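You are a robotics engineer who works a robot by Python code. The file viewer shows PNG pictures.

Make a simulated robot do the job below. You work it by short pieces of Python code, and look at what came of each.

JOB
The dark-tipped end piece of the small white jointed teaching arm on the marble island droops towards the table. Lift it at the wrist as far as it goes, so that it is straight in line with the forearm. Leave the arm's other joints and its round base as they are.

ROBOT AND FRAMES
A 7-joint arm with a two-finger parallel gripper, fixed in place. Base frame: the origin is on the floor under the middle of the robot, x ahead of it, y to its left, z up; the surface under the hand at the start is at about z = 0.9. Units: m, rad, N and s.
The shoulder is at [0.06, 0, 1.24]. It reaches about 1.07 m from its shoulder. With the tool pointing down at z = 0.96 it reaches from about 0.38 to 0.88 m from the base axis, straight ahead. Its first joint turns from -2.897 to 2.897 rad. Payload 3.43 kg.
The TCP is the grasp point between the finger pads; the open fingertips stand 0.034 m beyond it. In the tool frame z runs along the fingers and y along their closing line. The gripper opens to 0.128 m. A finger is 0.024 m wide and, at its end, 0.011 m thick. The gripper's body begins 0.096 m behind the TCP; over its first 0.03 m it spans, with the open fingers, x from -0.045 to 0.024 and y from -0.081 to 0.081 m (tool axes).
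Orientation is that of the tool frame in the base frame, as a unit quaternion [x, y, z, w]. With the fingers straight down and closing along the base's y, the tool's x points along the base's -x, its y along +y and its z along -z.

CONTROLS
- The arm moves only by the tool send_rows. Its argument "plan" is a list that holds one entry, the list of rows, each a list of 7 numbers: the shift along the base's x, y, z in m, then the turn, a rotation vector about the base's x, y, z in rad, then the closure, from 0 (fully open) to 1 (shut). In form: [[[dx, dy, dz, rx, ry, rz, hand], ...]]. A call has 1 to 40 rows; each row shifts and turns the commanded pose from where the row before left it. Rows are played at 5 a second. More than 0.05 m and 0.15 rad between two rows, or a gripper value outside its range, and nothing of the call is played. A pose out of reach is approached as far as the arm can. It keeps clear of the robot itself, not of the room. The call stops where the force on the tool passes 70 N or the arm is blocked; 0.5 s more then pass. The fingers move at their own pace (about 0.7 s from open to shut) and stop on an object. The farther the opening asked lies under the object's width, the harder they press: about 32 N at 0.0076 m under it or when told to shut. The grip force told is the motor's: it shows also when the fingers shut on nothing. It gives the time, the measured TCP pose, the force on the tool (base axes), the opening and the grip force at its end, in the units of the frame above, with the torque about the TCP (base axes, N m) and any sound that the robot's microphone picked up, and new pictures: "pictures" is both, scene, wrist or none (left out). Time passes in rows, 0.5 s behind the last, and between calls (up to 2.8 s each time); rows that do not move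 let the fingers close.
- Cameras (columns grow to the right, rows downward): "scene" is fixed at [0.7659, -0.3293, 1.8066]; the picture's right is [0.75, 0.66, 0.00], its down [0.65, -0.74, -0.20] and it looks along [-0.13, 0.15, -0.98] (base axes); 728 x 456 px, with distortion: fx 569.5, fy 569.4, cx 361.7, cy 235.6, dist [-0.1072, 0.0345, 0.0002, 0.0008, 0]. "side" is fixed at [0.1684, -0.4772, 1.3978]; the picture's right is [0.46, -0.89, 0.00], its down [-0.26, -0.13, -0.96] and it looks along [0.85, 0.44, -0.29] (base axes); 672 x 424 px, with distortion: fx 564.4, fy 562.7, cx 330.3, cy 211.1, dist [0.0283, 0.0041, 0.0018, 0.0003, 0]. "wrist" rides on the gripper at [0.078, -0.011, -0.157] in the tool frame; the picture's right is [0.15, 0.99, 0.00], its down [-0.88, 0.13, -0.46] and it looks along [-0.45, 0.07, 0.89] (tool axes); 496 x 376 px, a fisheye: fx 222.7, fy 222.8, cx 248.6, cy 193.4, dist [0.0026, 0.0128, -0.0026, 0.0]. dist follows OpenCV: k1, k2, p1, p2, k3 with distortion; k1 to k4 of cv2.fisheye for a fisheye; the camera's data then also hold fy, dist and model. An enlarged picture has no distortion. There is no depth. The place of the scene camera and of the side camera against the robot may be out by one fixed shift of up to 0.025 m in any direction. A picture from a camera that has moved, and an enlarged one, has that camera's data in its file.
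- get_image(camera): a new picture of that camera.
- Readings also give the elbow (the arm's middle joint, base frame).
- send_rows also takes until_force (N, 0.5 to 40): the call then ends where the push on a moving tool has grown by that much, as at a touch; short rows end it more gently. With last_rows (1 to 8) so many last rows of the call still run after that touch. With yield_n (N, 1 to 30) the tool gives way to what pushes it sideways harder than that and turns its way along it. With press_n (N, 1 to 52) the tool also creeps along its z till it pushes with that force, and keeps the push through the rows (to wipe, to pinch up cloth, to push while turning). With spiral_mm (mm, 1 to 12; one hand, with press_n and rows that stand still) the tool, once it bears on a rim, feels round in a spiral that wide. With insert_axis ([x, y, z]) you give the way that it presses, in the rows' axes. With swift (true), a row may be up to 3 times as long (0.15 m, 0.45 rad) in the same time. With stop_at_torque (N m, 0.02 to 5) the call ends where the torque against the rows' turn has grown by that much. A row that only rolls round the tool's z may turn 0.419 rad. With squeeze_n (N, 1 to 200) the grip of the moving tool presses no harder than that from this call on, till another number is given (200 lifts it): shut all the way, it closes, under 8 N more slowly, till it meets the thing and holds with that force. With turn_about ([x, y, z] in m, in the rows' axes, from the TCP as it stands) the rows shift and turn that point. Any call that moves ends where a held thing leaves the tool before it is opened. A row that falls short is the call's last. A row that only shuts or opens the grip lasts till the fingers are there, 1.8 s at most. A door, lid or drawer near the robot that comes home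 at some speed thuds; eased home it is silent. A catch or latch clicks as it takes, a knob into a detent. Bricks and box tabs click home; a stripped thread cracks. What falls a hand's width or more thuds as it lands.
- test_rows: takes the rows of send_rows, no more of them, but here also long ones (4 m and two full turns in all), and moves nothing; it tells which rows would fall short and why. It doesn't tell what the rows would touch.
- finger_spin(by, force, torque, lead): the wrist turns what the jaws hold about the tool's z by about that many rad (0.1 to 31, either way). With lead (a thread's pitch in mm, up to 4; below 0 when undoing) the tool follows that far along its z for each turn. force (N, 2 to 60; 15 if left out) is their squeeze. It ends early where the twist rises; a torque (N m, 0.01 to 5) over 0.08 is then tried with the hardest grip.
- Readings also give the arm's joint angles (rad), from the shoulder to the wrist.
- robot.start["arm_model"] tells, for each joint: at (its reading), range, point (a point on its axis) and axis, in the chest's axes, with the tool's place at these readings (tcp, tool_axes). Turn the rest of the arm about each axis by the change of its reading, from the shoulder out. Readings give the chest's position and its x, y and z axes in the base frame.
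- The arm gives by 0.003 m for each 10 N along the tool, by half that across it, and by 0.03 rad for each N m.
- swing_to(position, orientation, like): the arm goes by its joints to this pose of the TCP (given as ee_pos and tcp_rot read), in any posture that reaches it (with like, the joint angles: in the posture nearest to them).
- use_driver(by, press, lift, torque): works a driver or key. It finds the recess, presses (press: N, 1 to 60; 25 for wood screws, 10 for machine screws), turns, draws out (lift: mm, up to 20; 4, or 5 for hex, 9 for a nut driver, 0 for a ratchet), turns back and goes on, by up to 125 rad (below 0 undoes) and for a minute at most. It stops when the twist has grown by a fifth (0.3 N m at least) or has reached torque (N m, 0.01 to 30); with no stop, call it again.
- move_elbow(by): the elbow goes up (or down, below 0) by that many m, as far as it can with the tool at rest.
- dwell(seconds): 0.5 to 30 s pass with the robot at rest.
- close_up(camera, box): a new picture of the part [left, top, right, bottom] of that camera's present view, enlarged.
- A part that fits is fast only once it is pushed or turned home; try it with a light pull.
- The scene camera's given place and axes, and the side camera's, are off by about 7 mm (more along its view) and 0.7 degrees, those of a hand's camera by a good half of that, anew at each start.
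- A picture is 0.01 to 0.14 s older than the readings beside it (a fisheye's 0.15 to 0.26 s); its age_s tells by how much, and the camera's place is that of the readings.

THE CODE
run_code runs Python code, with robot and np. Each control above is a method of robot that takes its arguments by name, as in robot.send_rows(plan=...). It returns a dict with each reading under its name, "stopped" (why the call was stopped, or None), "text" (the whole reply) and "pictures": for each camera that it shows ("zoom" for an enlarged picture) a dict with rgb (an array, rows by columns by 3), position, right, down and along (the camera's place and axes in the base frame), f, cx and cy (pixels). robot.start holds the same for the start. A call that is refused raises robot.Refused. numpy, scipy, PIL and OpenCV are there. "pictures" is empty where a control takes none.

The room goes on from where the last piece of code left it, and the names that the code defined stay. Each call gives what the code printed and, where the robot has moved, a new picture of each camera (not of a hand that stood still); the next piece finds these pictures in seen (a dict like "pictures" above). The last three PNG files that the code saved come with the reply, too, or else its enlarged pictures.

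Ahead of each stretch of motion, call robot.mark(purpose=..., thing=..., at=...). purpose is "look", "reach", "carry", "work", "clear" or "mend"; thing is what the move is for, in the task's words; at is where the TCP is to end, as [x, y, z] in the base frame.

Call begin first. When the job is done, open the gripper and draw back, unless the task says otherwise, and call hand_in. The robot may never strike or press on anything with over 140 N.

Request:
begin()

```text
The code runs in /workdir/runs/start0.
time_s: 0.0
ee_pos: [0.5766, -0.1065, 1.231]
tcp_rot: [0.0, 1.0, 0.0, 0.0]
contact_force: [-0.1, 0.6, -0.6]
torque: [-0.01, 0.02, 0.02]
grip_width: 0.1282
grip_force: 0.0
joint angles: [-0.67, 1.861, 1.248, 1.778, -1.932, -1.812, -1.201]
elbow: [0.4063, 0.227, 1.3779]
chest position: [0.0594, 0.0005, 1.2399]
chest axes: [[1.0, -0.0004, 0.0001], [0.0004, 1.0, 0.0], [-0.0001, 0.0, 1.0]]
at 0 s; pictures: scene, wrist, side
```

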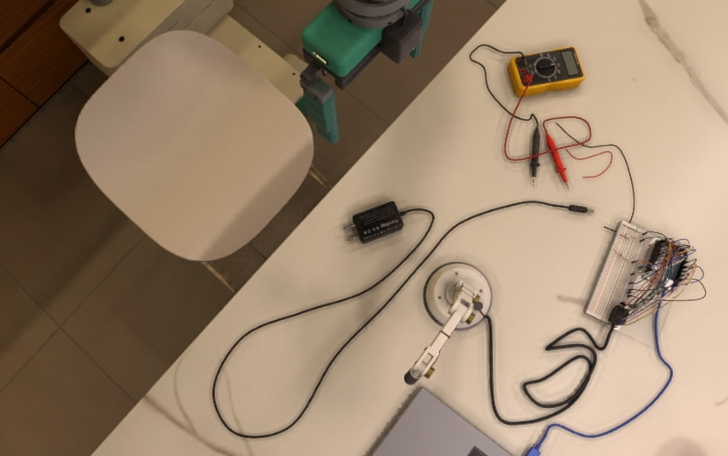

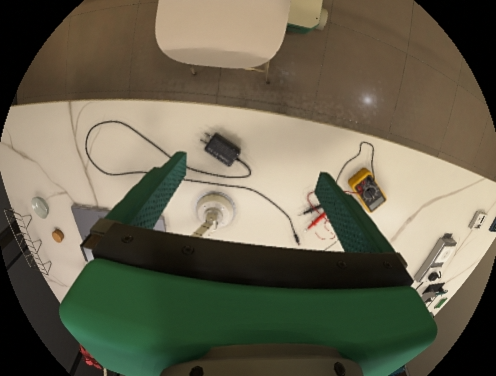

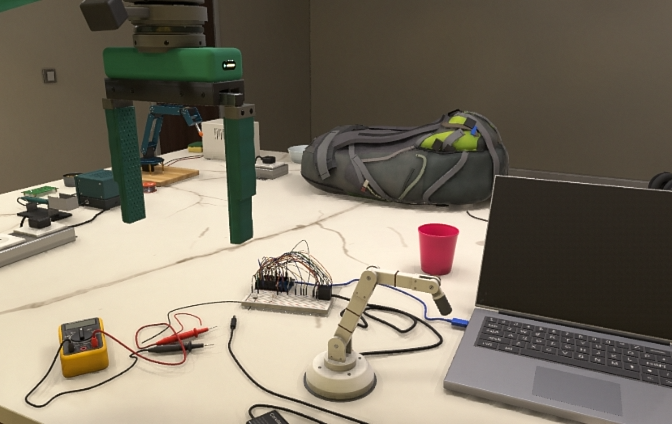

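```python
import cv2
from PIL import Image
print(robot.start.keys())
for k,v in robot.start['pictures'].items():
    print(k,{a:b for a,b in v.items() if a!='rgb'})
print(robot.start['arm_model'])
z1=robot.close_up(camera='side',box=[290,240,490,410])
z2=robot.close_up(camera='scene',box=[380,250,520,400])
for i,z in enumerate([z1,z2]):
    p=z['pictures']['zoom']
    print({a:b for a,b in p.items() if a!='rgb'}, p['rgb'].shape)
    Image.fromarray(p['rgb']).save(f'z{i}.png')
```

```text
dict_keys(['stopped', 'text', 'time_s', 'ee_pos', 'tcp_rot', 'contact_force', 'torque', 'grip_width', 'grip_force', 'joint angles', 'elbow', 'chest position', 'chest axes', 'pictures', 'arm_model'])
scene {'position': array([ 0.7659, -0.3293,  1.8066]), 'right': array([0.7526, 0.6585, 0.    ]), 'down': array([ 0.6454, -0.7376, -0.1985]), 'along': array([-0.1307,  0.1494, -0.9801]), 'f': 569.5, 'cx': 361.7, 'cy': 235.6, 'fy': 569.4, 'dist': array([-0.1072,  0.0345,  0.0002,  0.0008,  0.    ]), 'model': 'radial', 'age_s': 0.027}
wrist {'position': array([ 0.4995, -0.1165,  1.3878]), 'right': array([-0.146 ,  0.9893, -0.0023]), 'down': array([0.8808, 0.1311, 0.4551]), 'along': array([ 0.4505,  0.0643, -0.8904]), 'f': 222.7, 'cx': 248.6, 'cy': 193.4, 'fy': 222.8, 'dist': array([ 0.0026,  0.0128, -0.0026,  0.    ]), 'model': 'fisheye', 'age_s': 0.223}
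side {'position': array([ 0.1684, -0.4772,  1.3978]), 'right': array([ 0.4572, -0.8893,  0.    ]), 'down': array([-0.2583, -0.1328, -0.9569]), 'along': array([ 0.851 ,  0.4375, -0.2904]), 'f': 564.4, 'cx': 330.3, 'cy': 211.1, 'fy': 562.7, 'dist': array([0.0283, 0.0041, 0.0018, 0.0003, 0.    ]), 'model': 'radial', 'age_s': 0.016}
{'at': [-0.66968, 1.86122, 1.24791, 1.77919, -1.93156, -1.81078, -1.20096], 'range': [[-2.86234, 2.86234], [-1.46608, 2.16421], [-2.56563, 2.56563], [0.03491, 2.56563], [-2.86234, 2.86234], [-2.00713, 2.00713], [-3.00197, 3.00197]], 'point': [[0.0001, 0.0, 0.1002], [0.0001, 0.0, 0.0002], [0.098, 0.0775, 0.0375], [0.3475, 0.226, 0.1369], [0.4249, 0.1312, 0.1802], [0.5169, -0.1061, 0.2427], [0.5169, -0.1062, 0.1727]], 'axis': [[-0.0001, 0.0, -1.0], [0.6208, -0.784, -0.0001], [0.7512, 0.5947, 0.2863], [0.4099, -0.0802, -0.9086], [0.3508, -0.9056, 0.2382], [-0.9324, -0.3613, -0.0003], [0.0004, -0.0004, -1.0]], 'slides': [False, False, False, False, False, False, False], 'tcp': [0.517, -0.1062, -0.0083], 'tool_axes': [[-1.0, 0.0002, -0.0004], [0.0002, 1.0, -0.0004], [0.0004, -0.0004, -1.0]]}
{'position': array([ 0.1684, -0.4772,  1.3978]), 'right': array([ 0.4572, -0.8893,  0.    ]), 'down': array([-0.2583, -0.1328, -0.9569]), 'along': array([ 0.851 ,  0.4375, -0.2904]), 'f': 1406.2, 'cx': 187.7, 'cy': -71.9, 'age_s': 0.016} (422, 672, 3)
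{'position': array([ 0.7659, -0.3293,  1.8066]), 'right': array([0.7526, 0.6585, 0.    ]), 'down': array([ 0.6454, -0.7376, -0.1985]), 'along': array([-0.1307,  0.1494, -0.9801]), 'f': 1690.0, 'cx': 98.2, 'cy': -42.8, 'age_s': 0.027} (453, 728, 3)
at 0 s; pictures: z0.png, z1.png
```

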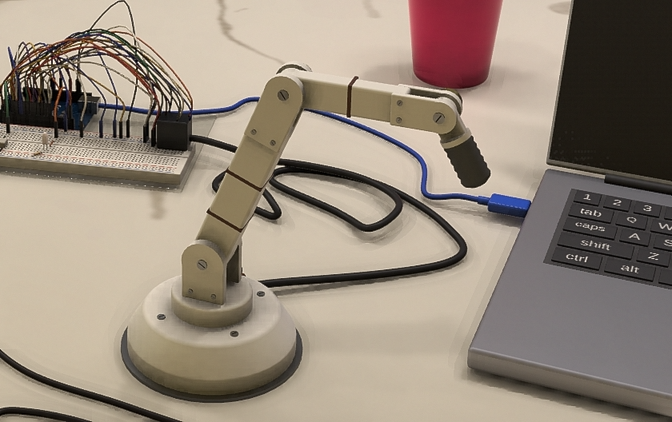

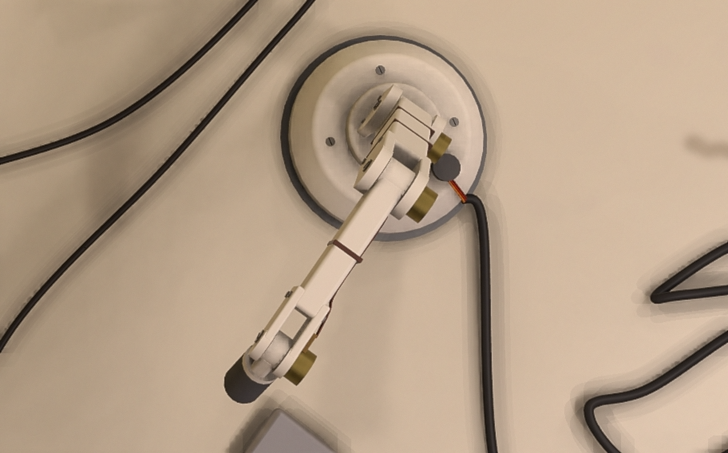

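```python
Z={}
def zoom(name,cam,box):
    z=robot.close_up(camera=cam,box=box)
    p=z['pictures']['zoom']; Z[name]=p
    print(name,{a:b for a,b in p.items() if a in('f','cx','cy')}, p['rgb'].shape)
    Image.fromarray(p['rgb']).save(f'{name}.png')
    return p
Z['side0']=z1['pictures']['zoom'];Z['scene0']=z2['pictures']['zoom']
zoom('side1','side',[355,255,465,325])
zoom('scene1','scene',[385,320,475,395])
zoom('scene2','scene',[410,255,510,345])
```

```text
side1 {'f': 3401.8, 'cx': -143.5, 'cy': -264.5} (422, 672, 3)
scene1 {'f': 3364.6, 'cx': -43.6, 'cy': -500.0} (453, 728, 3)
scene2 {'f': 2833.1, 'cx': -129.0, 'cy': -96.8} (453, 728, 3)
at 0 s; pictures: side1.png, scene1.png, scene2.png
```

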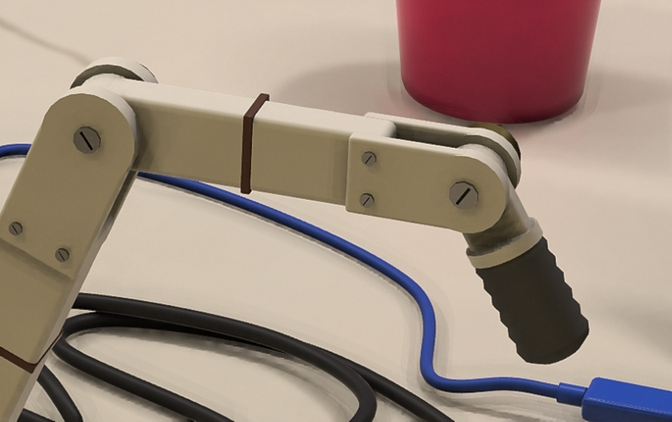

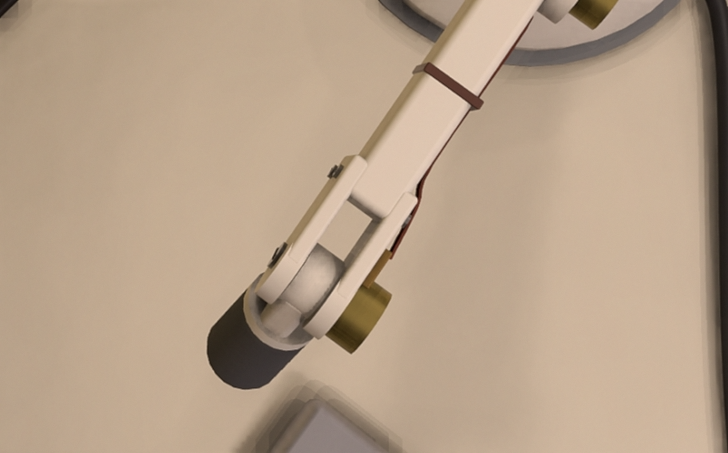

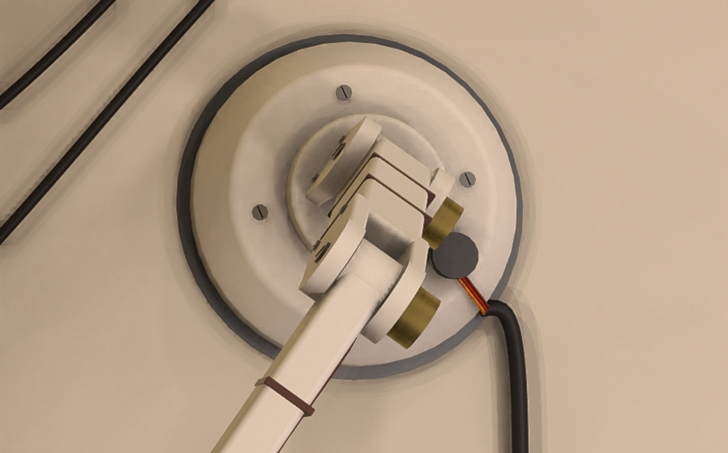

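```python
def ray(p,uv):
    if 'dist' in p and p.get('model')=='fisheye':
        K=np.array([[p['f'],0,p['cx']],[0,p['fy'],p['cy']],[0,0,1]])
        n=cv2.fisheye.undistortPoints(np.array([[uv]],float),K,np.array(p['dist'],float))[0,0]
    elif 'dist' in p:
        K=np.array([[p['f'],0,p['cx']],[0,p['fy'],p['cy']],[0,0,1]])
        n=cv2.undistortPoints(np.array([[uv]],float),K,np.array(p['dist'],float))[0,0]
    else:
        n=((uv[0]-p['cx'])/p['f'],(uv[1]-p['cy'])/p['f'])
    d=np.array(p['along'])+n[0]*np.array(p['right'])+n[1]*np.array(p['down'])
    return np.array(p['position'],float),d/np.linalg.norm(d)
def tri(*obs):
    A=np.zeros((3,3));b=np.zeros(3);rs=[ray(p,uv) for p,uv in obs]
    for o,d in rs:
        M=np.eye(3)-np.outer(d,d);A+=M;b+=M@o
    X=np.linalg.solve(A,b)
    return X,[np.linalg.norm(np.cross(X-o,d)) for o,d in rs]
def proj(p,X):
    X=np.atleast_2d(X)-np.array(p['position'])
    c=np.stack([X@np.array(p['right']),X@np.array(p['down']),X@np.array(p['along'])],1)
    if 'dist' in p:
        K=np.array([[p['f'],0,p['cx']],[0,p['fy'],p['cy']],[0,0,1]])
        if p.get('model')=='fisheye':
            return cv2.fisheye.projectPoints(c[None],np.zeros(3),np.zeros(3),K,np.array(p['dist'],float))[0][0]
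        return cv2.projectPoints(c,np.zeros(3),np.zeros(3),K,np.array(p['dist'],float))[0][:,0]
    return np.stack([p['cx']+p['f']*c[:,0]/c[:,2],p['cy']+p['f']*c[:,1]/c[:,2]],1)
np.set_printoptions(precision=4,suppress=True)
P={}
for n,a,b in [('wrist',('side1',(463,194)),('scene1',(278,254))),
 ('small',('side1',(369,158)),('scene1',(334,172))),
 ('elbow',('side1',(87,139)),('scene2',(322,252))),
 ('shoulder',('side0',(202,264)),('scene2',(338,146))),
 ('b1',('side0',(161,317)),('scene2',(343,92))),
 ('b2',('side0',(234,334)),('scene2',(260,212))),
 ('tip',('side1',(557,345)),('scene1',(243,353))),
 ]:
    X,e=tri((Z[a[0]],a[1]),(Z[b[0]],b[1]));P[n]=X;print(n,X,np.array(e))
zoom('sideG','side',[90,90,290,260])
zoom('sceneG','scene',[280,0,450,160])
zoom('wristG','wrist',[150,140,350,260])
```

```text
wrist [ 0.8245 -0.2916  1.0918] [0.005 0.005]
small [ 0.8219 -0.2714  1.097 ] [0.0052 0.0052]
elbow [ 0.8131 -0.2085  1.0921] [0.0047 0.0047]
shoulder [ 0.8046 -0.1641  0.9822] [0.0044 0.0044]
b1 [ 0.7967 -0.1425  0.9458] [0.0051 0.0051]
b2 [ 0.8011 -0.1872  0.9454] [0.0053 0.0053]
tip [ 0.8354 -0.3111  1.0558] [0.0049 0.0049]
sideG {'f': 1398.2, 'cx': 682.0, 'cy': 300.8} (422, 672, 3)
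sceneG {'f': 1566.9, 'cx': 354.9, 'cy': 661.8} (453, 728, 3)
wristG {'f': 498.5, 'cx': 243.8, 'cy': 230.6} (496, 496, 3)
at 0 s; pictures: sideG.png, sceneG.png, wristG.png
```

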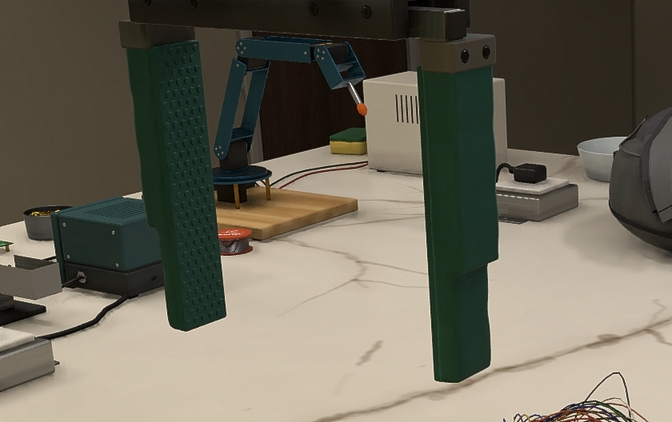

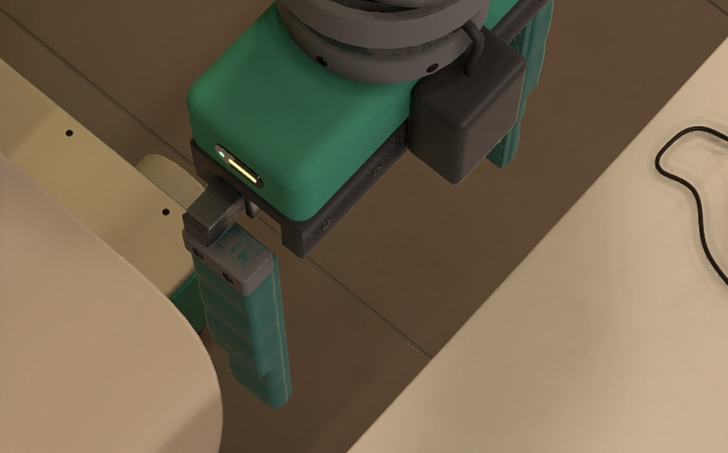

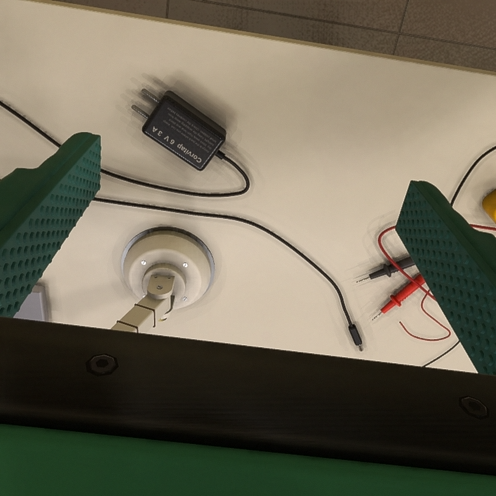

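```python
from scipy.spatial.transform import Rotation as Rot
def fingerpts(pos,quat,w):
    R=Rot.from_quat(quat).as_matrix();out=[]
    for s in(-1,1):
        for yy in (w/2,w/2+0.011):
            for xx in(-0.012,0.012):
                out.append(np.array(pos)+R@np.array([xx,s*yy,0.034]))
    return np.array(out)
def overlay(p,pts,name,scale=1,col=(255,0,0)):
    im=p['rgb'].copy()
    if scale!=1: im=cv2.resize(im,None,fx=scale,fy=scale,interpolation=cv2.INTER_CUBIC)
    uv=proj(p,pts)
    for i,(u,v) in enumerate(uv):
        c=(int(round((u+.5)*scale-.5)),int(round((v+.5)*scale-.5)))
        cv2.circle(im,c,2,col,-1);cv2.putText(im,str(i),(c[0]+3,c[1]-3),0,0.4,(255,255,0),1)
    Image.fromarray(im).save(name);return uv
s=robot.start
F=fingerpts(s['ee_pos'],s['tcp_rot'],s['grip_width']);print(F)
zoom('sideG2','side',[110,180,270,260])
zoom('sceneG2','scene',[295,80,375,155])
print(overlay(Z['sideG2'],F,'o1.png',1.5))
print(overlay(Z['sceneG2'],F,'o2.png',1.5))
print(overlay(Z['wristG'],F,'o3.png',1.5))
```

```text
[[ 0.5886 -0.1706  1.197 ]
 [ 0.5646 -0.1706  1.197 ]
 [ 0.5886 -0.1816  1.197 ]
 [ 0.5646 -0.1816  1.197 ]
 [ 0.5886 -0.0424  1.197 ]
 [ 0.5646 -0.0424  1.197 ]
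 [ 0.5886 -0.0314  1.197 ]
 [ 0.5646 -0.0314  1.197 ]]
sideG2 {'f': 2382.7, 'cx': 926.4, 'cy': 173.7} (422, 672, 3)
sceneG2 {'f': 3380.2, 'cx': 524.3, 'cy': 932.9} (453, 728, 3)
[[577.4944 359.4997]
 [514.6735 394.5546]
 [617.1644 367.5236]
 [555.3113 403.2121]
 [161.6112 275.3814]
 [ 90.3039 304.1461]
 [129.4841 268.8833]
 [ 57.6468 297.1888]]
[[ 372.5257  353.329 ]
 [ 278.9666  275.2736]
 [ 334.0418  394.5189]
 [ 240.4316  316.0649]
 [ 806.9798 -111.6747]
 [ 714.0644 -185.2994]
 [ 843.0919 -150.3261]
 [ 750.2356 -223.5884]]
[[ 84.2917 193.3208]
 [ 84.4049 137.4247]
 [ 57.3893 189.7003]
 [ 56.0114 133.4008]
 [384.762  233.758 ]
 [400.797  182.2641]
 [409.4726 237.0835]
 [426.7574 185.9433]]
at 0 s; pictures: o1.png, o2.png, o3.png
```

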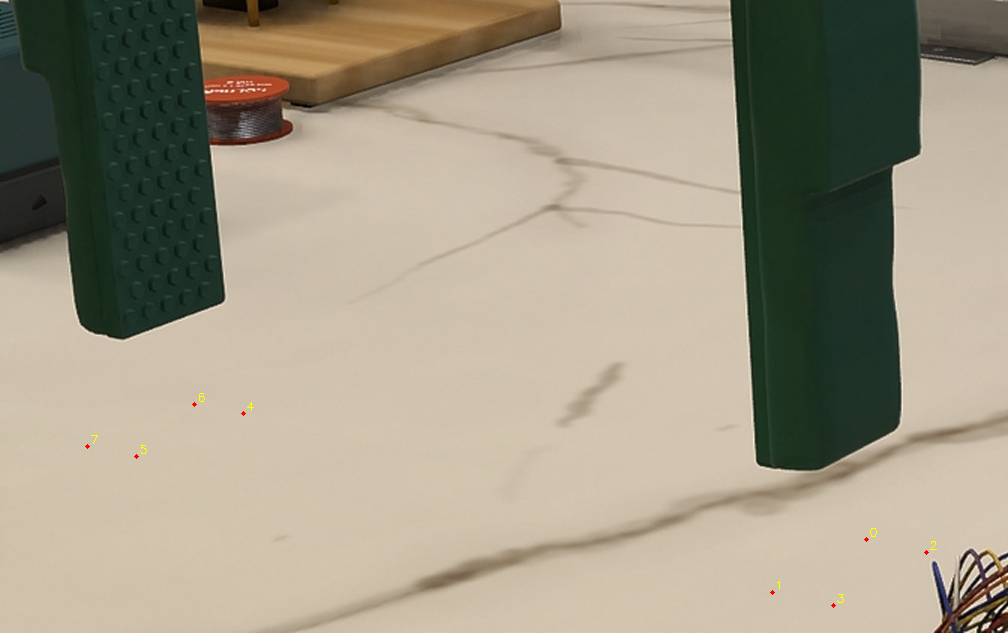

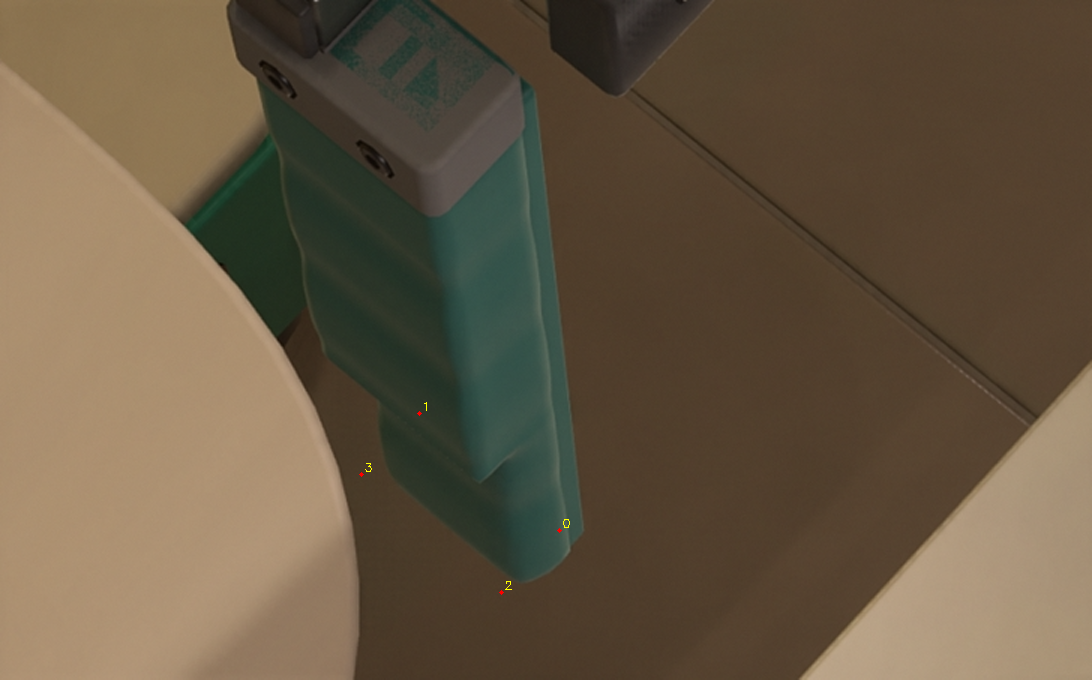

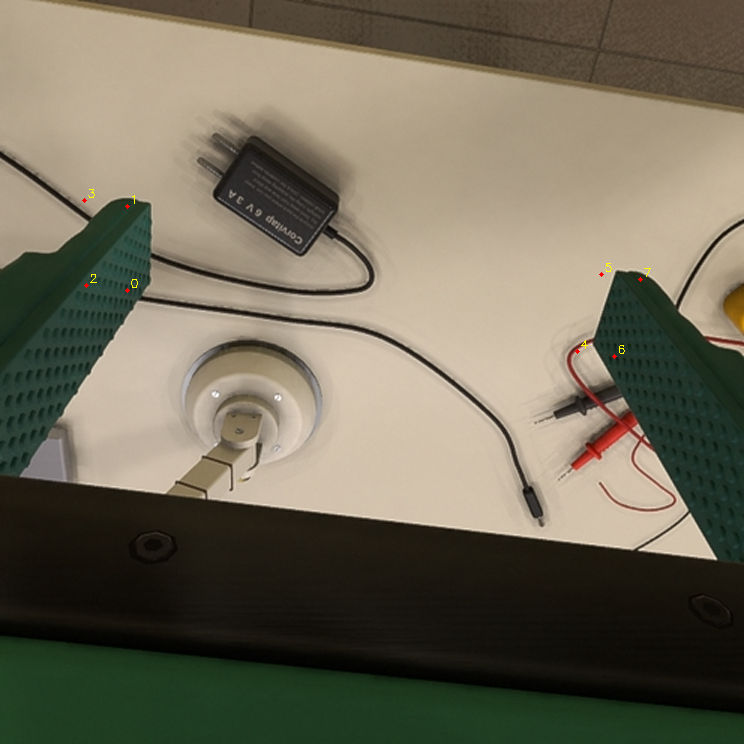

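```python
zoom('wristB','wrist',[180,175,250,245])
zoom('sideB','side',[290,320,400,410])
zoom('sideC','side',[140,300,260,380])
```

```text
wristB {'f': 1501.5, 'cx': 486.3, 'cy': 128.8} (496, 496, 3)
sideB {'f': 2663.6, 'cx': 266.8, 'cy': -514.2} (422, 672, 3)
sideC {'f': 2978.7, 'cx': 1020.8, 'cy': -467.8} (422, 672, 3)
at 0 s; pictures: wristB.png, sideB.png, sideC.png
```

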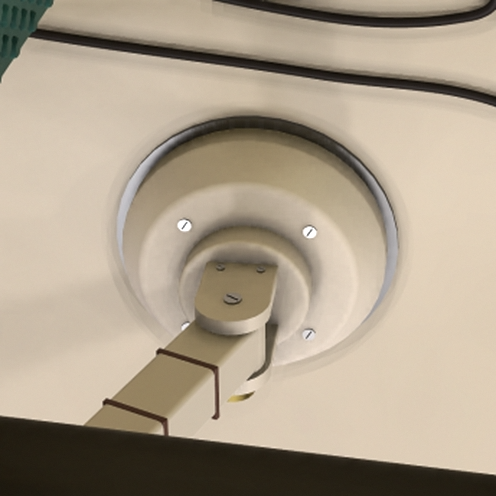

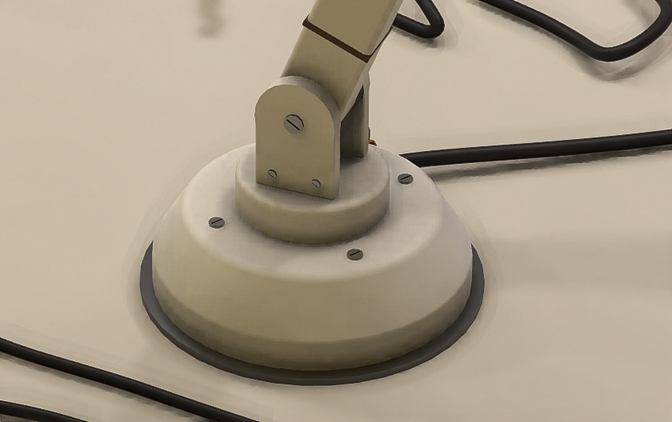

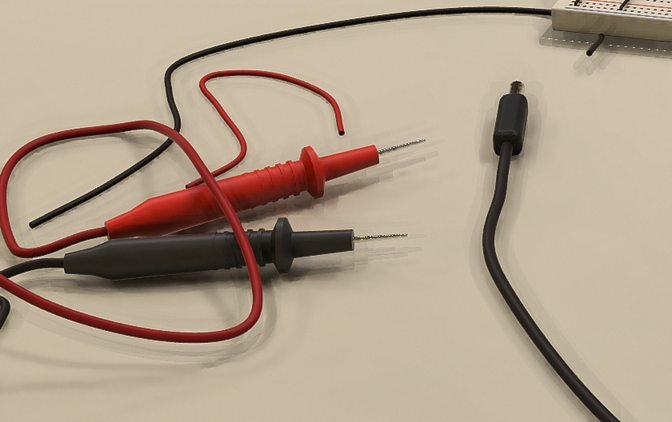

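```python
zoom('wristC','wrist',[275,185,345,255])
zoom('sceneC','scene',[500,130,620,230])
zoom('wristD','wrist',[140,0,340,110])
```

```text
wristC {'f': 1396.7, 'cx': -166.8, 'cy': 64.2} (496, 496, 3)
sceneC {'f': 2516.2, 'cx': -527.9, 'cy': 478.3} (453, 728, 3)
wristD {'f': 371.8, 'cx': 273.6, 'cy': 564.4} (496, 496, 3)
at 0 s; pictures: wristC.png, sceneC.png, wristD.png
```

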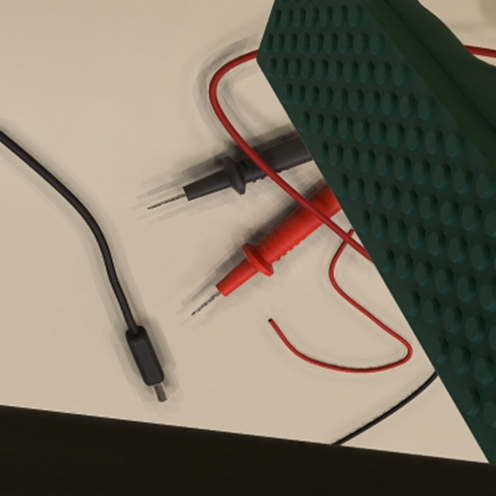

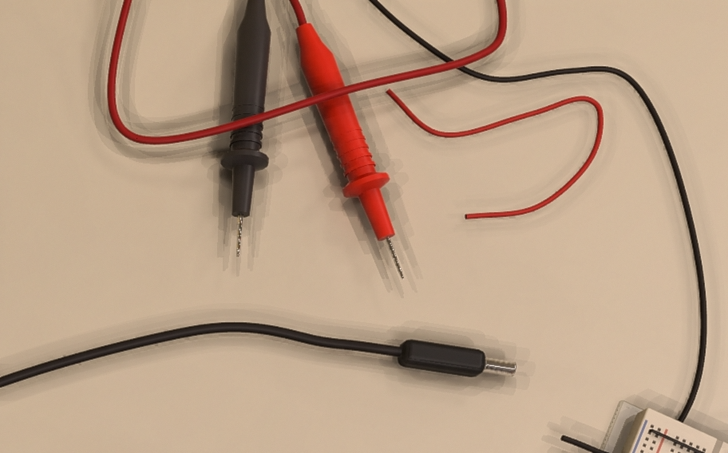

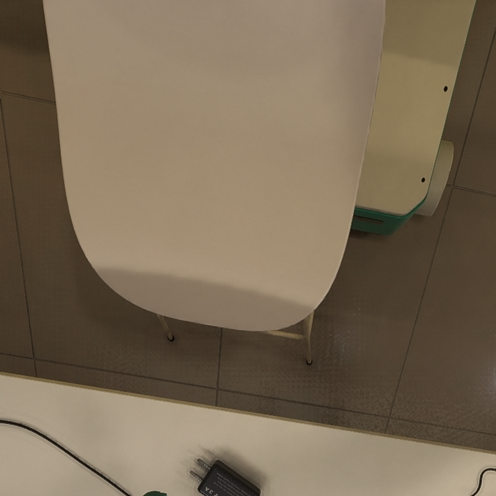

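```python
from scipy.optimize import least_squares
R0=Rot.from_quat(s['tcp_rot']).as_matrix();T0=np.array(s['ee_pos'])
def camof(n): return 'side' if n.startswith('side') else 'scene' if n.startswith('scene') else 'wrist'
POSE={n:(T0,R0,s['grip_width']) for n in Z}
def corr(n,c):
    p=dict(Z[n]);k=camof(n);d=c[k]
    if k=='wrist':
        R=POSE[n][1];dp=R@d[:3];Rr=Rot.from_rotvec(R@d[3:]).as_matrix()
    else:
        dp=d[:3]+c['shift'];Rr=Rot.from_rotvec(d[3:]).as_matrix()
    p['position']=np.array(p['position'])+dp
    for a in('right','down','along'):p[a]=Rr@np.array(p[a])
    return p
OBS={
'b1':[('sideB',(216,222)),('scene2',(343.5,92)),('wristB',(309.5,232))],
'b2':[('sideB',(355,254)),('scene2',(260,212)),('wristB',(184.5,225.5))],
'b3':[('scene2',(467,179)),('wristB',(309,334))],
'shoulder':[('sideB',(294,123)),('scene2',(338,146)),('wristB',(232,299))],
'rw':[('sideC',(341,133)),('sceneC',(466,216)),('wristC',(271,320))],
'rp':[('sideC',(424,140)),('sceneC',(403,278)),('wristC',(193,314))],
'bp':[('sideC',(406,235)),('sceneC',(238,256)),('wristC',(148,208))],
'plug':[('sideC',(517,83)),('sceneC',(516,368)),('wristC',(162,400))],
'sw':[('sideC',(589,54)),('sceneC',(562,438))],
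'fs1':[('sideG',(465,55)),('sceneG2',(278/1.5,80/1.5))],
'fs2':[('sideG',(486,52)),('sceneG2',(375/1.5,158/1.5))],
'wrist':[('side1',(463,194)),('scene1',(278,254))],
'small':[('side1',(369,158)),('scene1',(334,172))],
'elbow':[('side1',(87,139)),('scene2',(322,252))],
}
# finger inner tip corners: (picture, sign x tool, sign y tool, uv)
FOBS=[('sideG2',1,1,(122/1.5,338/1.5)),('sideG2',-1,1,(225/1.5,301/1.5)),('sideG2',1,-1,(757/1.5,465/1.5)),
('sceneG2',-1,-1,(584/1.5,530/1.5)),('wristG',1,-1,(151/1.5,204/1.5)),('wristG',-1,-1,(151/1.5,286/1.5)),('wristG',1,1,(617/1.5,271/1.5)),('wristG',-1,1,(594/1.5,344/1.5))]
def unpack(x,names):
    c={'side':x[0:6],'scene':x[6:12],'wrist':x[12:18],'shift':x[18:21],'fg':x[21:24]}
    return c,{n:x[24+3*i:27+3*i] for i,n in enumerate(names)}
def BA(extra=None):
    names=list(OBS)
    x0=np.concatenate([np.zeros(24)]+[tri(*[(Z[a],b) for a,b in OBS[n]])[0] for n in names])
    def res(x,verbose=False):
        c,X=unpack(x,names);r=[];C={n:corr(n,c) for n in Z}
        for n in names:
            for a,b in OBS[n]:
                e=proj(C[a],X[n])[0]-np.array(b);r+=list(e/1.5)
                if verbose and np.linalg.norm(e)>2.5:print(n,a,e)
        for a,sx,sy,b in FOBS:
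            T,R,w=POSE[a]
            e=proj(C[a],T+R@np.array([sx*(0.012+c['fg'][0]),sy*(w/2+c['fg'][1]),0.034+c['fg'][2]]))[0]-np.array(b);r+=list(e/2.5)
            if verbose:print('F',a,sx,sy,e)
        for k in('side','scene'): r+=list(c[k][:3]/0.005)+list(c[k][3:]/0.008)
        r+=list(c['wrist'][:3]/0.003)+list(c['wrist'][3:]/0.005)+list(c['shift']/0.012)+list(c['fg']/0.0007)
        for n in('b2','b3'): r.append((X[n][2]-X['b1'][2])/0.0003)
        if extra: r+=list(extra(c,X,C))
        return np.array(r)
    sol=least_squares(res,x0,x_scale=0.001);res(sol.x,True)
    c,X=unpack(sol.x,names);cov=np.linalg.inv(sol.jac.T@sol.jac);sd=np.sqrt(np.diag(cov))
    print('cost',sol.cost);print(c)
    for i,n in enumerate(names):print(n,X[n],sd[24+3*i:27+3*i])
    return c,X
cal,X=BA()
```

```text
F sideG2 1 1 [-0.3219  0.603 ]
F sideG2 -1 1 [ 0.5179 -0.673 ]
F sideG2 1 -1 [-0.069  -0.6592]
F sceneG2 -1 -1 [0.1678 0.0503]
F wristG 1 -1 [-0.0705  0.0692]
F wristG -1 -1 [-0.8267 -1.0212]
F wristG 1 1 [-0.0369 -0.6839]
F wristG -1 1 [-0.6706  0.0767]
cost 10.408604192906598
{'side': array([-0.0003, -0.0038,  0.0027, -0.0035,  0.0053, -0.0026]), 'scene': array([-0.0006,  0.0037, -0.0057, -0.0007,  0.007 , -0.0032]), 'wrist': array([ 0.0009, -0.0052, -0.0032,  0.0006, -0.0073,  0.0011]), 'shift': array([-0.0047, -0.0004, -0.017 ]), 'fg': array([-0.0003,  0.0001,  0.0001])}
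b1 [ 0.7878 -0.1456  0.9284] [0.0024 0.0012 0.0036]
b2 [ 0.7917 -0.1904  0.9284] [0.0024 0.0013 0.0036]
b3 [ 0.8325 -0.1419  0.9284] [0.0028 0.0013 0.0036]
shoulder [ 0.7955 -0.1673  0.9646] [0.0024 0.0012 0.0032]
rw [0.8472 0.1202 0.9012] [0.0038 0.0033 0.0049]
rp [0.843  0.0821 0.9101] [0.0036 0.0028 0.0047]
bp [0.7931 0.0499 0.9102] [0.003  0.0024 0.0044]
plug [0.894  0.083  0.9066] [0.0042 0.0029 0.0049]
sw [0.9215 0.0727 0.9073] [0.0044 0.0029 0.005 ]
fs1 [ 0.5704 -0.1878  1.3201] [0.0008 0.001  0.0014]
fs2 [ 0.5831 -0.1876  1.3198] [0.0008 0.001  0.0014]
wrist [ 0.8152 -0.2942  1.0743] [0.002  0.0018 0.002 ]
small [ 0.8129 -0.274   1.0795] [0.002  0.0016 0.002 ]
elbow [ 0.8044 -0.2114  1.0746] [0.002  0.0012 0.002 ]
at 0 s; pictures: none, as the robot has not moved
```

```python
C={n:corr(n,cal) for n in Z}
def onplane(p,uv,P0,nrm):
    o,d=ray(p,uv);return o+d*((np.array(P0)-o)@nrm)/(d@nrm)
up=np.array([0,0,1.])
def onz(p,uv,z): return onplane(p,uv,[0,0,z],up)
bc=(X['b2']+X['b3'])/2;print('base centre',bc)
# fork outer top edges and forearm
for nm,uv,z in [('forkL_a',(349,156),1.083),('forkL_in_a',(367,160),1.083),('forkL_in_b',(285,283),1.083),('forkR_in_a',(404,193),1.083),('forkR_in_b',(325,310),1.083),('forkR_out',(418,200),1.083),('forkR_outb',(340,318),1.083),('pot1',(391,293),1.0743),('pot2',(353,353),1.0743),('bandL',(427,63),1.083),('bandR',(484,100),1.083),('sph',(310,277),1.0743)]:
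    print(nm,onz(C['scene1'],uv,z))
for nm,uv,z in [('bandL',(268,377),1.083),('bandR',(315,409),1.083),('elL',(352,256),1.083),('elR',(397,286),1.083)]:
    print(nm,onz(C['scene2'],uv,z))
zoom('side2','side',[415,270,465,322])
zoom('scene3','scene',[398,350,445,392])
```

```text
base centre [ 0.8121 -0.1661  0.9284]
forkL_a [ 0.8129 -0.27    1.083 ]
forkL_in_a [ 0.8162 -0.2682  1.083 ]
forkL_in_b [ 0.8193 -0.298   1.083 ]
forkR_in_a [ 0.8261 -0.2683  1.083 ]
forkR_in_b [ 0.8288 -0.2967  1.083 ]
forkR_out [ 0.8292 -0.2675  1.083 ]
forkR_outb [ 0.8321 -0.296   1.083 ]
pot1 [ 0.8377 -0.2849  1.0743]
pot2 [ 0.8394 -0.2992  1.0743]
bandL [ 0.813 -0.245  1.083]
bandR [ 0.8266 -0.2432  1.083 ]
sph [ 0.8231 -0.2933  1.0743]
bandL [ 0.8131 -0.2449  1.083 ]
bandR [ 0.8267 -0.2433  1.083 ]
elL [ 0.8101 -0.2086  1.083 ]
elR [ 0.823 -0.207  1.083]
side2 {'f': 4581.6, 'cx': -552.3, 'cy': -477.7} (422, 672, 3)
scene3 {'f': 6003.8, 'cx': -271.5, 'cy': -1212.3} (453, 728, 3)
at 0 s; pictures: side2.png, scene3.png
```

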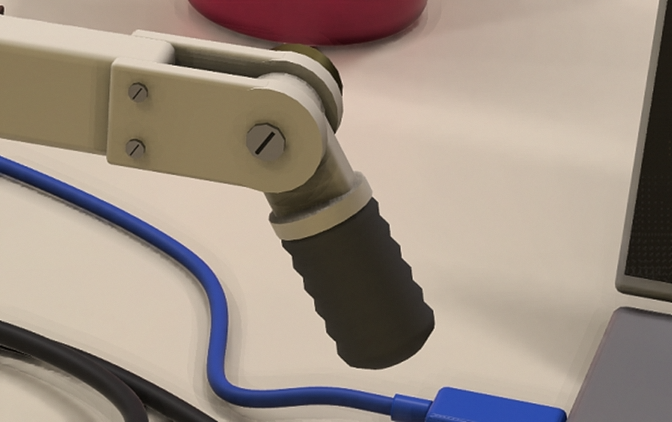

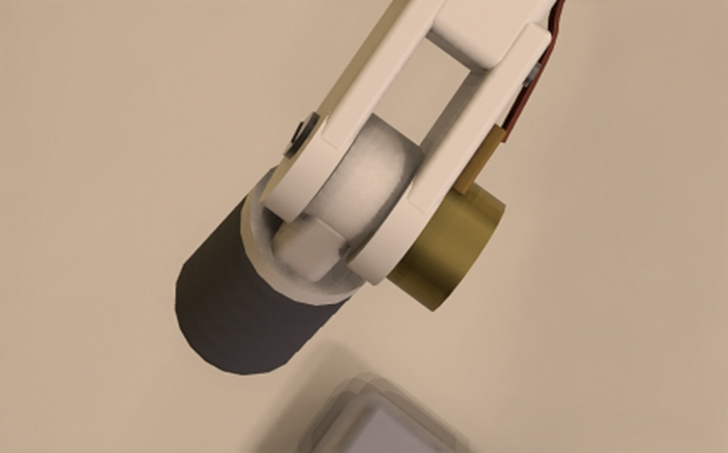

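```python
POSE.update({n:(T0,R0,s['grip_width']) for n in Z})
C={n:corr(n,cal) for n in Z}
psi=np.radians(5.3)
a=np.array([np.cos(psi),np.sin(psi),0]);h=np.array([np.sin(psi),-np.cos(psi),0])
W=X['wrist']+a*((np.array([0.8237,-0.2934,1.0743])-X['wrist'])@a);print('W',W)
def pl(X_): return np.array([(X_-W)@h,(X_-W)@up])
q={}
for nm,uv in [('colL',(270,222)),('colR',(371,186)),('darkL0',(283,243)),('darkR0',(377,202)),('darkL1',(337,350)),('darkR1',(431,313)),('end',(397,362))]:
    q[nm]=pl(onplane(C['side2'],uv,W,a));print(nm,q[nm])
for l,r in[('colL','colR'),('darkL0','darkR0'),('darkL1','darkR1')]:
    m=(q[l]+q[r])/2;print(m,np.linalg.norm(m),np.degrees(np.arctan2(m[1],m[0])),'dia',np.linalg.norm(q[l]-q[r]))
print('elbow',pl(X['elbow']),'shoulder',pl(X['shoulder']))
# laptop corners
S=robot.start['pictures'];Z['sideF']=S['side'];Z['sceneF']=S['scene'];Z['wristF']=S['wrist'];POSE['wristF']=(T0,R0,s['grip_width'])
C={n:corr(n,cal) for n in Z}
print('laptop near corner',tri((C['sideF'],(444,380)),(C['sceneF'],(422,388))))
print('laptop hinge',onz(C['sideF'],(476,305),0.915))
print('table edge',onz(C['sceneF'],(92,455),0.9),onz(C['sceneF'],(505,0),0.9))
for z in(0.6,0.7,0.8,0.9):
    print(z,'stool front',onz(C['sceneF'],(275,222),z),onz(C['wristF'],(222,67),z))
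am=s['arm_model'];chest=np.array(s['chest position'])
def FK(qq):
    R=np.eye(3);t=np.zeros(3);pts=[]
    for i in range(7):
        p=np.array(am['point'][i]);ax=np.array(am['axis'][i]);pts.append(R@p+t+chest)
        Ri=Rot.from_rotvec(ax/np.linalg.norm(ax)*(qq[i]-am['at'][i])).as_matrix()
        t=R@(p-Ri@p)+t;R=R@Ri
    return R@np.array(am['tcp'])+t+chest,R@np.array(am['tool_axes']).T,np.array(pts)
rng=np.array(am['range'])
def IKpath(q0,poses):
    qq=np.array(q0,float);out=[]
    for T,R in poses:
        qp=qq.copy()
        def f(x):
            t,r,_=FK(x);return np.concatenate([(t-T)*5,Rot.from_matrix(r@R.T).as_rotvec(),0.01*(x-qp)])
        so=least_squares(f,qq,bounds=(rng[:,0],rng[:,1]));qq=so.x;out.append((qq.copy(),np.linalg.norm(so.fun[:6])))
    return out
def evec(th): return h*np.cos(th)+up*np.sin(th)
def toolR(th,sg):
    x=sg*evec(th);return np.stack([x,np.cross(a,x),a],1)
th0=np.radians(-62)
for sg in(1,-1):
    Rg=toolR(th0,sg);Tg=W+0.03*evec(th0)-0.09*a
    rv=Rot.from_matrix(Rg@R0.T).as_rotvec();print('sg',sg,rv,np.linalg.norm(rv))
    poses=[(T0+(Tg-T0)*u,Rot.from_rotvec(rv*u).as_matrix()@R0) for u in np.linspace(0,1,13)]
    poses+=[(W+0.03*evec(t)-0.02*a,toolR(t,sg)) for t in np.linspace(th0,0,4)]
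    for qq,e in IKpath(s['joint angles'],poses)[::2]:print(qq,round(e,4),FK(qq)[2][3])
    print(robot.test_rows(plan=[[list(Tg-T0)+list(rv)+[0.6]]])['text'])
```

```text
W [ 0.8237 -0.2934  1.0743]
colL [ 0.0001 -0.0182]
colR [ 0.0159 -0.009 ]
darkL0 [ 0.0024 -0.0215]
darkR0 [ 0.017  -0.0116]
darkL1 [ 0.0122 -0.0388]
darkR1 [ 0.0267 -0.0294]
end [ 0.0219 -0.039 ]
[ 0.008  -0.0136] 0.015756538300965354 -59.53280965329692 dia 0.01823825476593528
[ 0.0097 -0.0165] 0.019173941432903206 -59.62203620953791 dia 0.017615604558404642
[ 0.0194 -0.0341] 0.03923613886636316 -60.297729589274425 dia 0.017321304169366787
elbow [-0.0834  0.0002] shoulder [-0.1281 -0.1097]
laptop near corner (array([ 0.8583, -0.3088,  0.9155]), [np.float64(0.0008562391854735979), np.float64(0.0008562391854735631)])
laptop hinge [ 1.1147 -0.2932  0.915 ]
table edge [ 0.55   -0.7192  0.9   ] [0.5486 0.2981 0.9   ]
0.6 stool front [ 0.4351 -0.2449  0.6   ] [ 0.4423 -0.2242  0.6   ]
0.7 stool front [ 0.4626 -0.2517  0.7   ] [ 0.4494 -0.2113  0.7   ]
0.8 stool front [ 0.4901 -0.2586  0.8   ] [ 0.4565 -0.1983  0.8   ]
0.9 stool front [ 0.5176 -0.2654  0.9   ] [ 0.4636 -0.1854  0.9   ]
sg 1 [-0.3127 -1.558   0.4553] 1.6529851458025033
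[-0.6676  1.8606  1.2491  1.7786 -1.9307 -1.8106 -1.2021] 0.0 [0.4074 0.2258 1.3765]
[-0.6651  1.8363  1.2833  1.9265 -1.6804 -1.6295 -1.3785] 0.0 [0.4111 0.2268 1.3651]
[-0.6294  1.805   1.3665  2.0556 -1.3586 -1.5129 -1.6136] 0.0 [0.423  0.2161 1.3489]
[-0.5493  1.7535  1.4982  2.1341 -0.9707 -1.5017 -1.8725] 0.0 [0.4446 0.1888 1.3219]
[-0.4318  1.6799  1.6646  2.1287 -0.5662 -1.5788 -2.0988] 0.0 [0.4691 0.1448 1.2836]
[-0.2904  1.5948  1.8337  2.0164 -0.203  -1.6848 -2.2805] 0.0 [0.4872 0.0874 1.2399]
[-0.1313  1.4999  1.9689  1.7892  0.0822 -1.7801 -2.4387] 0.0 [0.493  0.0201 1.1936]
[-0.1458  1.4253  1.8546  1.5998  0.1546 -1.5888 -2.6964] 0.0 [0.4889 0.0242 1.1658]
[-0.1585  1.0794  1.4308  1.6033  0.4772 -1.4682 -3.002 ] 0.0001 [0.4468 0.0218 1.04  ]
every row is in reach
sg -1 [ 1.9353 -0.3885 -1.8911] 2.7335610851166106
[-0.6676  1.8606  1.2491  1.7786 -1.9307 -1.8106 -1.2021] 0.0 [0.4074 0.2258 1.3765]
[-0.4587  1.9229  1.4306  1.735  -1.7444 -1.9088 -0.9562] 0.0 [0.4412 0.1442 1.3952]
[-0.2662  1.954   1.6348  1.724  -1.5253 -1.9563 -0.7113] 0.0 [0.4599 0.0677 1.4001]
[-0.0997  1.9626  1.855   1.7386 -1.2845 -1.9513 -0.4768] 0.0 [0.4673 0.0022 1.3955]
[ 0.0369  1.9573  2.0849  1.7667 -1.0274 -1.8982 -0.2626] 0.0 [ 0.4679 -0.0499  1.3854]
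[ 0.143   1.9453  2.3187  1.7909 -0.7535 -1.8012 -0.0731] 0.0 [ 0.4655 -0.088   1.3734]
[ 0.2208  1.932   2.5489  1.7896 -0.4615 -1.66    0.0895] 0.0 [ 0.4628 -0.1132  1.3622]
[ 0.1358  1.8573  2.4545  1.6001 -0.3575 -1.529  -0.1269] 0.0 [ 0.4778 -0.0826  1.3328]
[ 0.0214  1.7672  2.2285  1.6033 -0.2248 -1.574  -0.6504] 0.0 [ 0.4897 -0.0408  1.3005]
every row is in reach
at 0 s; pictures: scene, wrist, side
```

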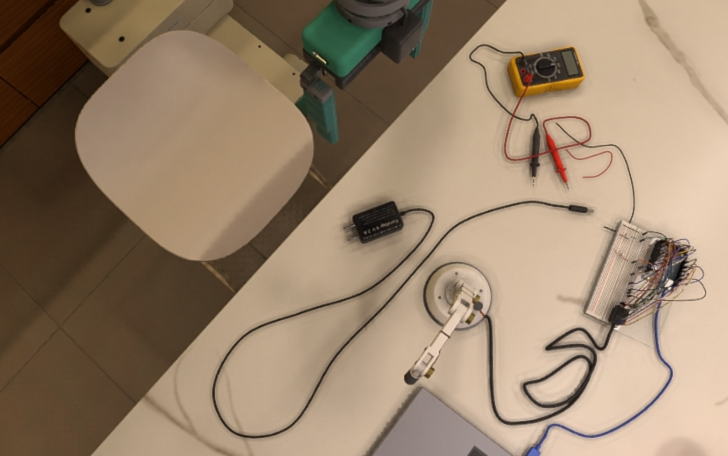

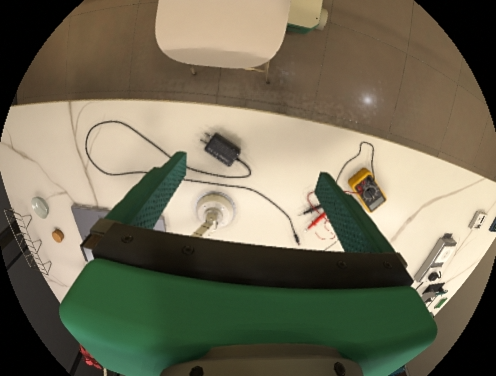

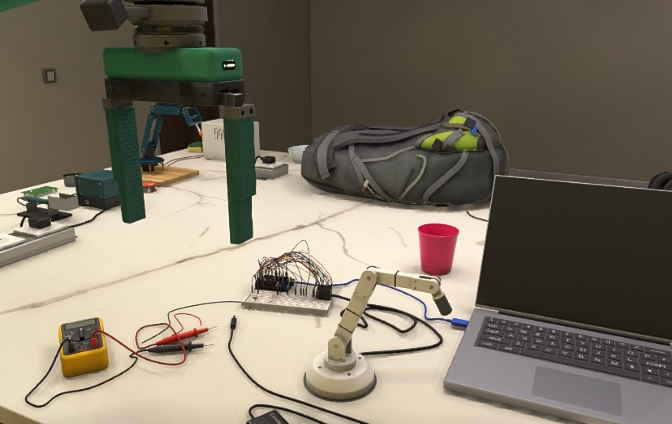

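```python
th0=np.radians(-60);RG=0.031
def prof(n,ramp):
    v=np.ones(n)
    for i in range(ramp): v[i]=v[n-1-i]=(i+1)/(ramp+1)
    return v/v.sum()
cmdT,cmdR=T0.copy(),R0.copy()
Tg=W+RG*evec(th0)-0.07*a;Rg=toolR(th0,-1)
rv=Rot.from_matrix(Rg@R0.T).as_rotvec()
w=prof(24,4);cu=np.cumsum(w)
rows=[list((Tg-T0)*wi)+list(rv*wi)+[0.64*min(1,ci*1.2)] for wi,ci in zip(w,cu)]
print(np.linalg.norm(rv)*w.max())
# sweep check of the hand's corner points
pts=np.array([[x,y,z] for x in(-0.012,0.012) for y in(-0.04,0.04) for z in(0.034,)]+[[x,y,z] for x in(-0.045,0.024) for y in(-0.081,0.081) for z in(-0.096,-0.126)]+[[0.1,0,-0.157]])
for ci in cu[3::4]:
    Pw=(Rot.from_rotvec(rv*ci).as_matrix()@R0@pts.T).T+T0+(Tg-T0)*ci;print(round(ci,2),'max x',Pw[:,0].max().round(3),'min z',Pw[:,2].min().round(3))
t=robot.test_rows(plan=[rows]);print(t['text'])
if 'every row is in reach' in t['text']:
    robot.mark(purpose='reach',thing='dark-tipped end piece of the teaching arm',at=list(Tg))
    r=robot.send_rows(plan=[rows]);print(r['text']);print(Tg,Rot.from_matrix(Rg).as_quat())
```

```text
0.13547230193328266
0.1 max x 0.648 min z 1.171
0.3 max x 0.681 min z 1.125
0.5 max x 0.715 min z 1.085
0.7 max x 0.753 min z 1.044
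0.9 max x 0.782 min z 0.987
1.0 max x 0.793 min z 0.968
every row is in reach
time_s: 5.2
ee_pos: [0.7544, -0.3164, 1.048]
tcp_rot: [0.674, 0.215, 0.691, 0.15]
contact_force: [-0.7, 0.1, 0.3]
torque: [-0.01, -0.01, -0.02]
grip_width: 0.046
grip_force: 0.1
joint angles: [0.038, 1.775, 2.288, 1.742, -0.243, -1.705, 0.305]
elbow: [0.4905, -0.0463, 1.3027]
joints allow a turn about the tool's z of: [2.793, -4.538]
chest position: [0.0594, 0.0005, 1.2399]
chest axes: [[1.0, -0.0002, 0.0001], [0.0002, 1.0, 0.0001], [-0.0001, -0.0001, 1.0]]
[ 0.7554 -0.3153  1.0475] [0.6738 0.2144 0.6907 0.1512]
at 5 s; pictures: scene, wrist, side
```

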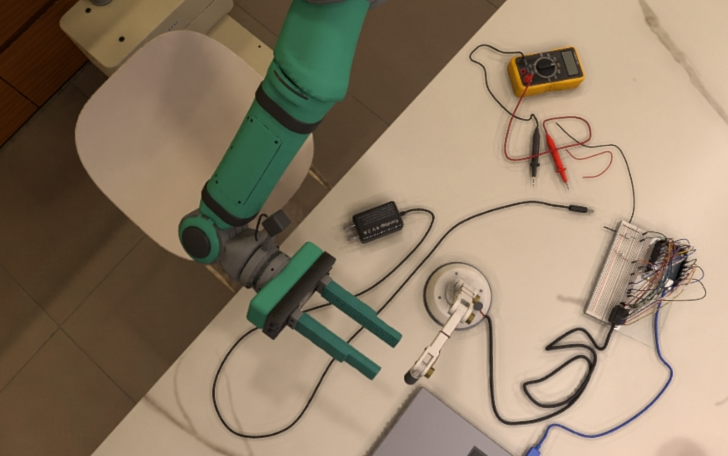

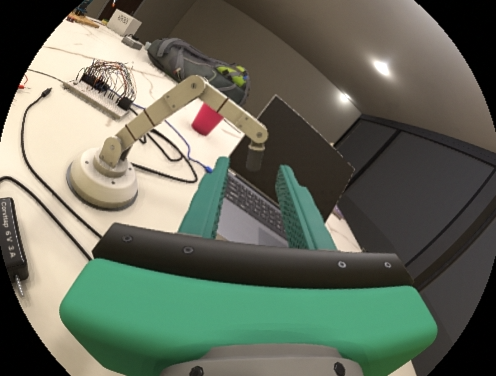

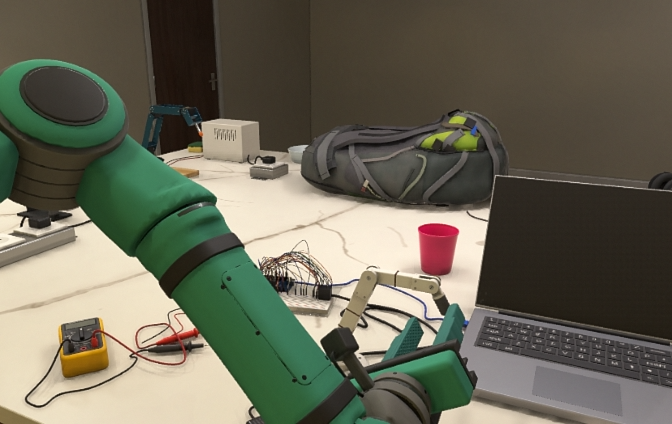

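```python
cmdT,cmdR=Tg.copy(),Rg.copy()
def setpose(n,r): POSE[n]=(np.array(r['ee_pos']),Rot.from_quat(r['tcp_rot']).as_matrix(),r['grip_width'])
zoom('wristE','wrist',[210,110,300,200]);setpose('wristE',r)
zoom('wristH','wrist',[85,65,215,195]);setpose('wristH',r)
zoom('sideE','side',[385,275,475,345]);setpose('sideE',r)
```

```text
wristE {'f': 1151.8, 'cx': 211.6, 'cy': 461.0} (496, 496, 3)
wristH {'f': 556.5, 'cx': 580.5, 'cy': 473.2} (496, 496, 3)
sideE {'f': 3405.8, 'cx': -264.0, 'cy': -385.4} (422, 672, 3)
at 5 s; pictures: wristE.png, wristH.png, sideE.png
```

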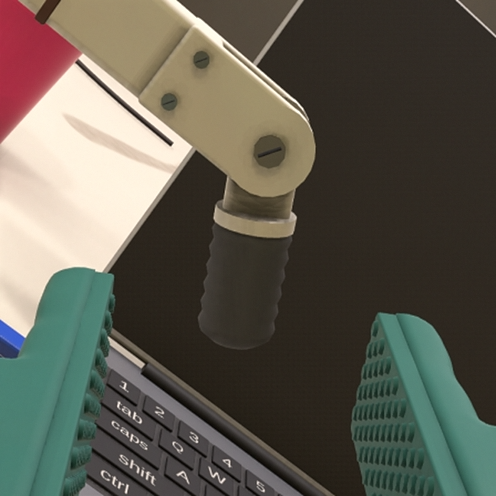

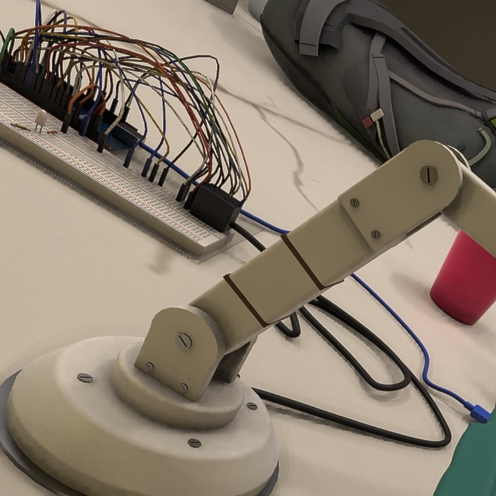

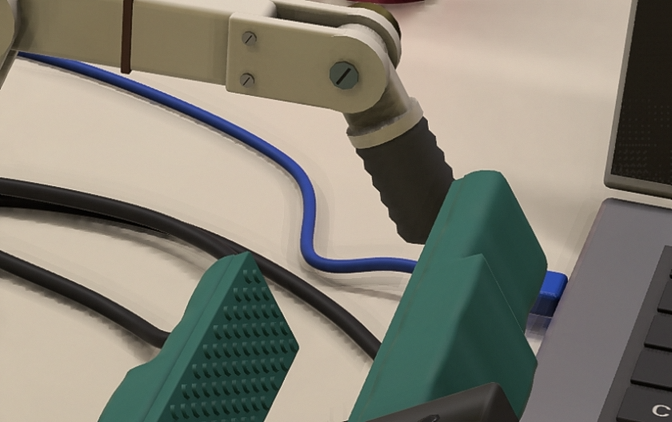

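```python
zoom('sceneE','scene',[345,315,445,395]);setpose('sceneE',r)
C={n:corr(n,cal) for n in Z}
def innercorners(n):
    T,R,w=POSE[n];return np.array([T+R@np.array([sx*0.0117,sy*w/2,0.034]) for sx in(1,-1) for sy in(1,-1)])
for n in('sceneE','sideE','wristE'):
    print(n,overlay(C[n],np.vstack([innercorners(n),X['wrist'],X['small']]),'o_'+n+'.png',2 if n=='wristE' else 1.5))
```

```text
sceneE {'f': 3167.8, 'cx': 177.0, 'cy': -442.7} (453, 728, 3)
sceneE [[291.6553 305.0244]
 [388.9893 156.4568]
 [259.0908 345.7435]
 [355.3368 199.1868]
 [479.6649 267.4533]
 [532.9116 189.1307]]
sideE [[460.677  174.0298]
 [262.537  241.495 ]
 [511.85   273.7727]
 [312.7467 338.1574]
 [342.9014  73.613 ]
 [250.153   37.7067]]
wristE [[383.9269 323.0738]
 [127.5709 286.8904]
 [357.1955 439.3999]
 [113.2746 406.6899]
 [262.9493 158.7837]
 [195.8393  68.4471]]
at 5 s; pictures: o_sceneE.png, o_sideE.png, o_wristE.png
```

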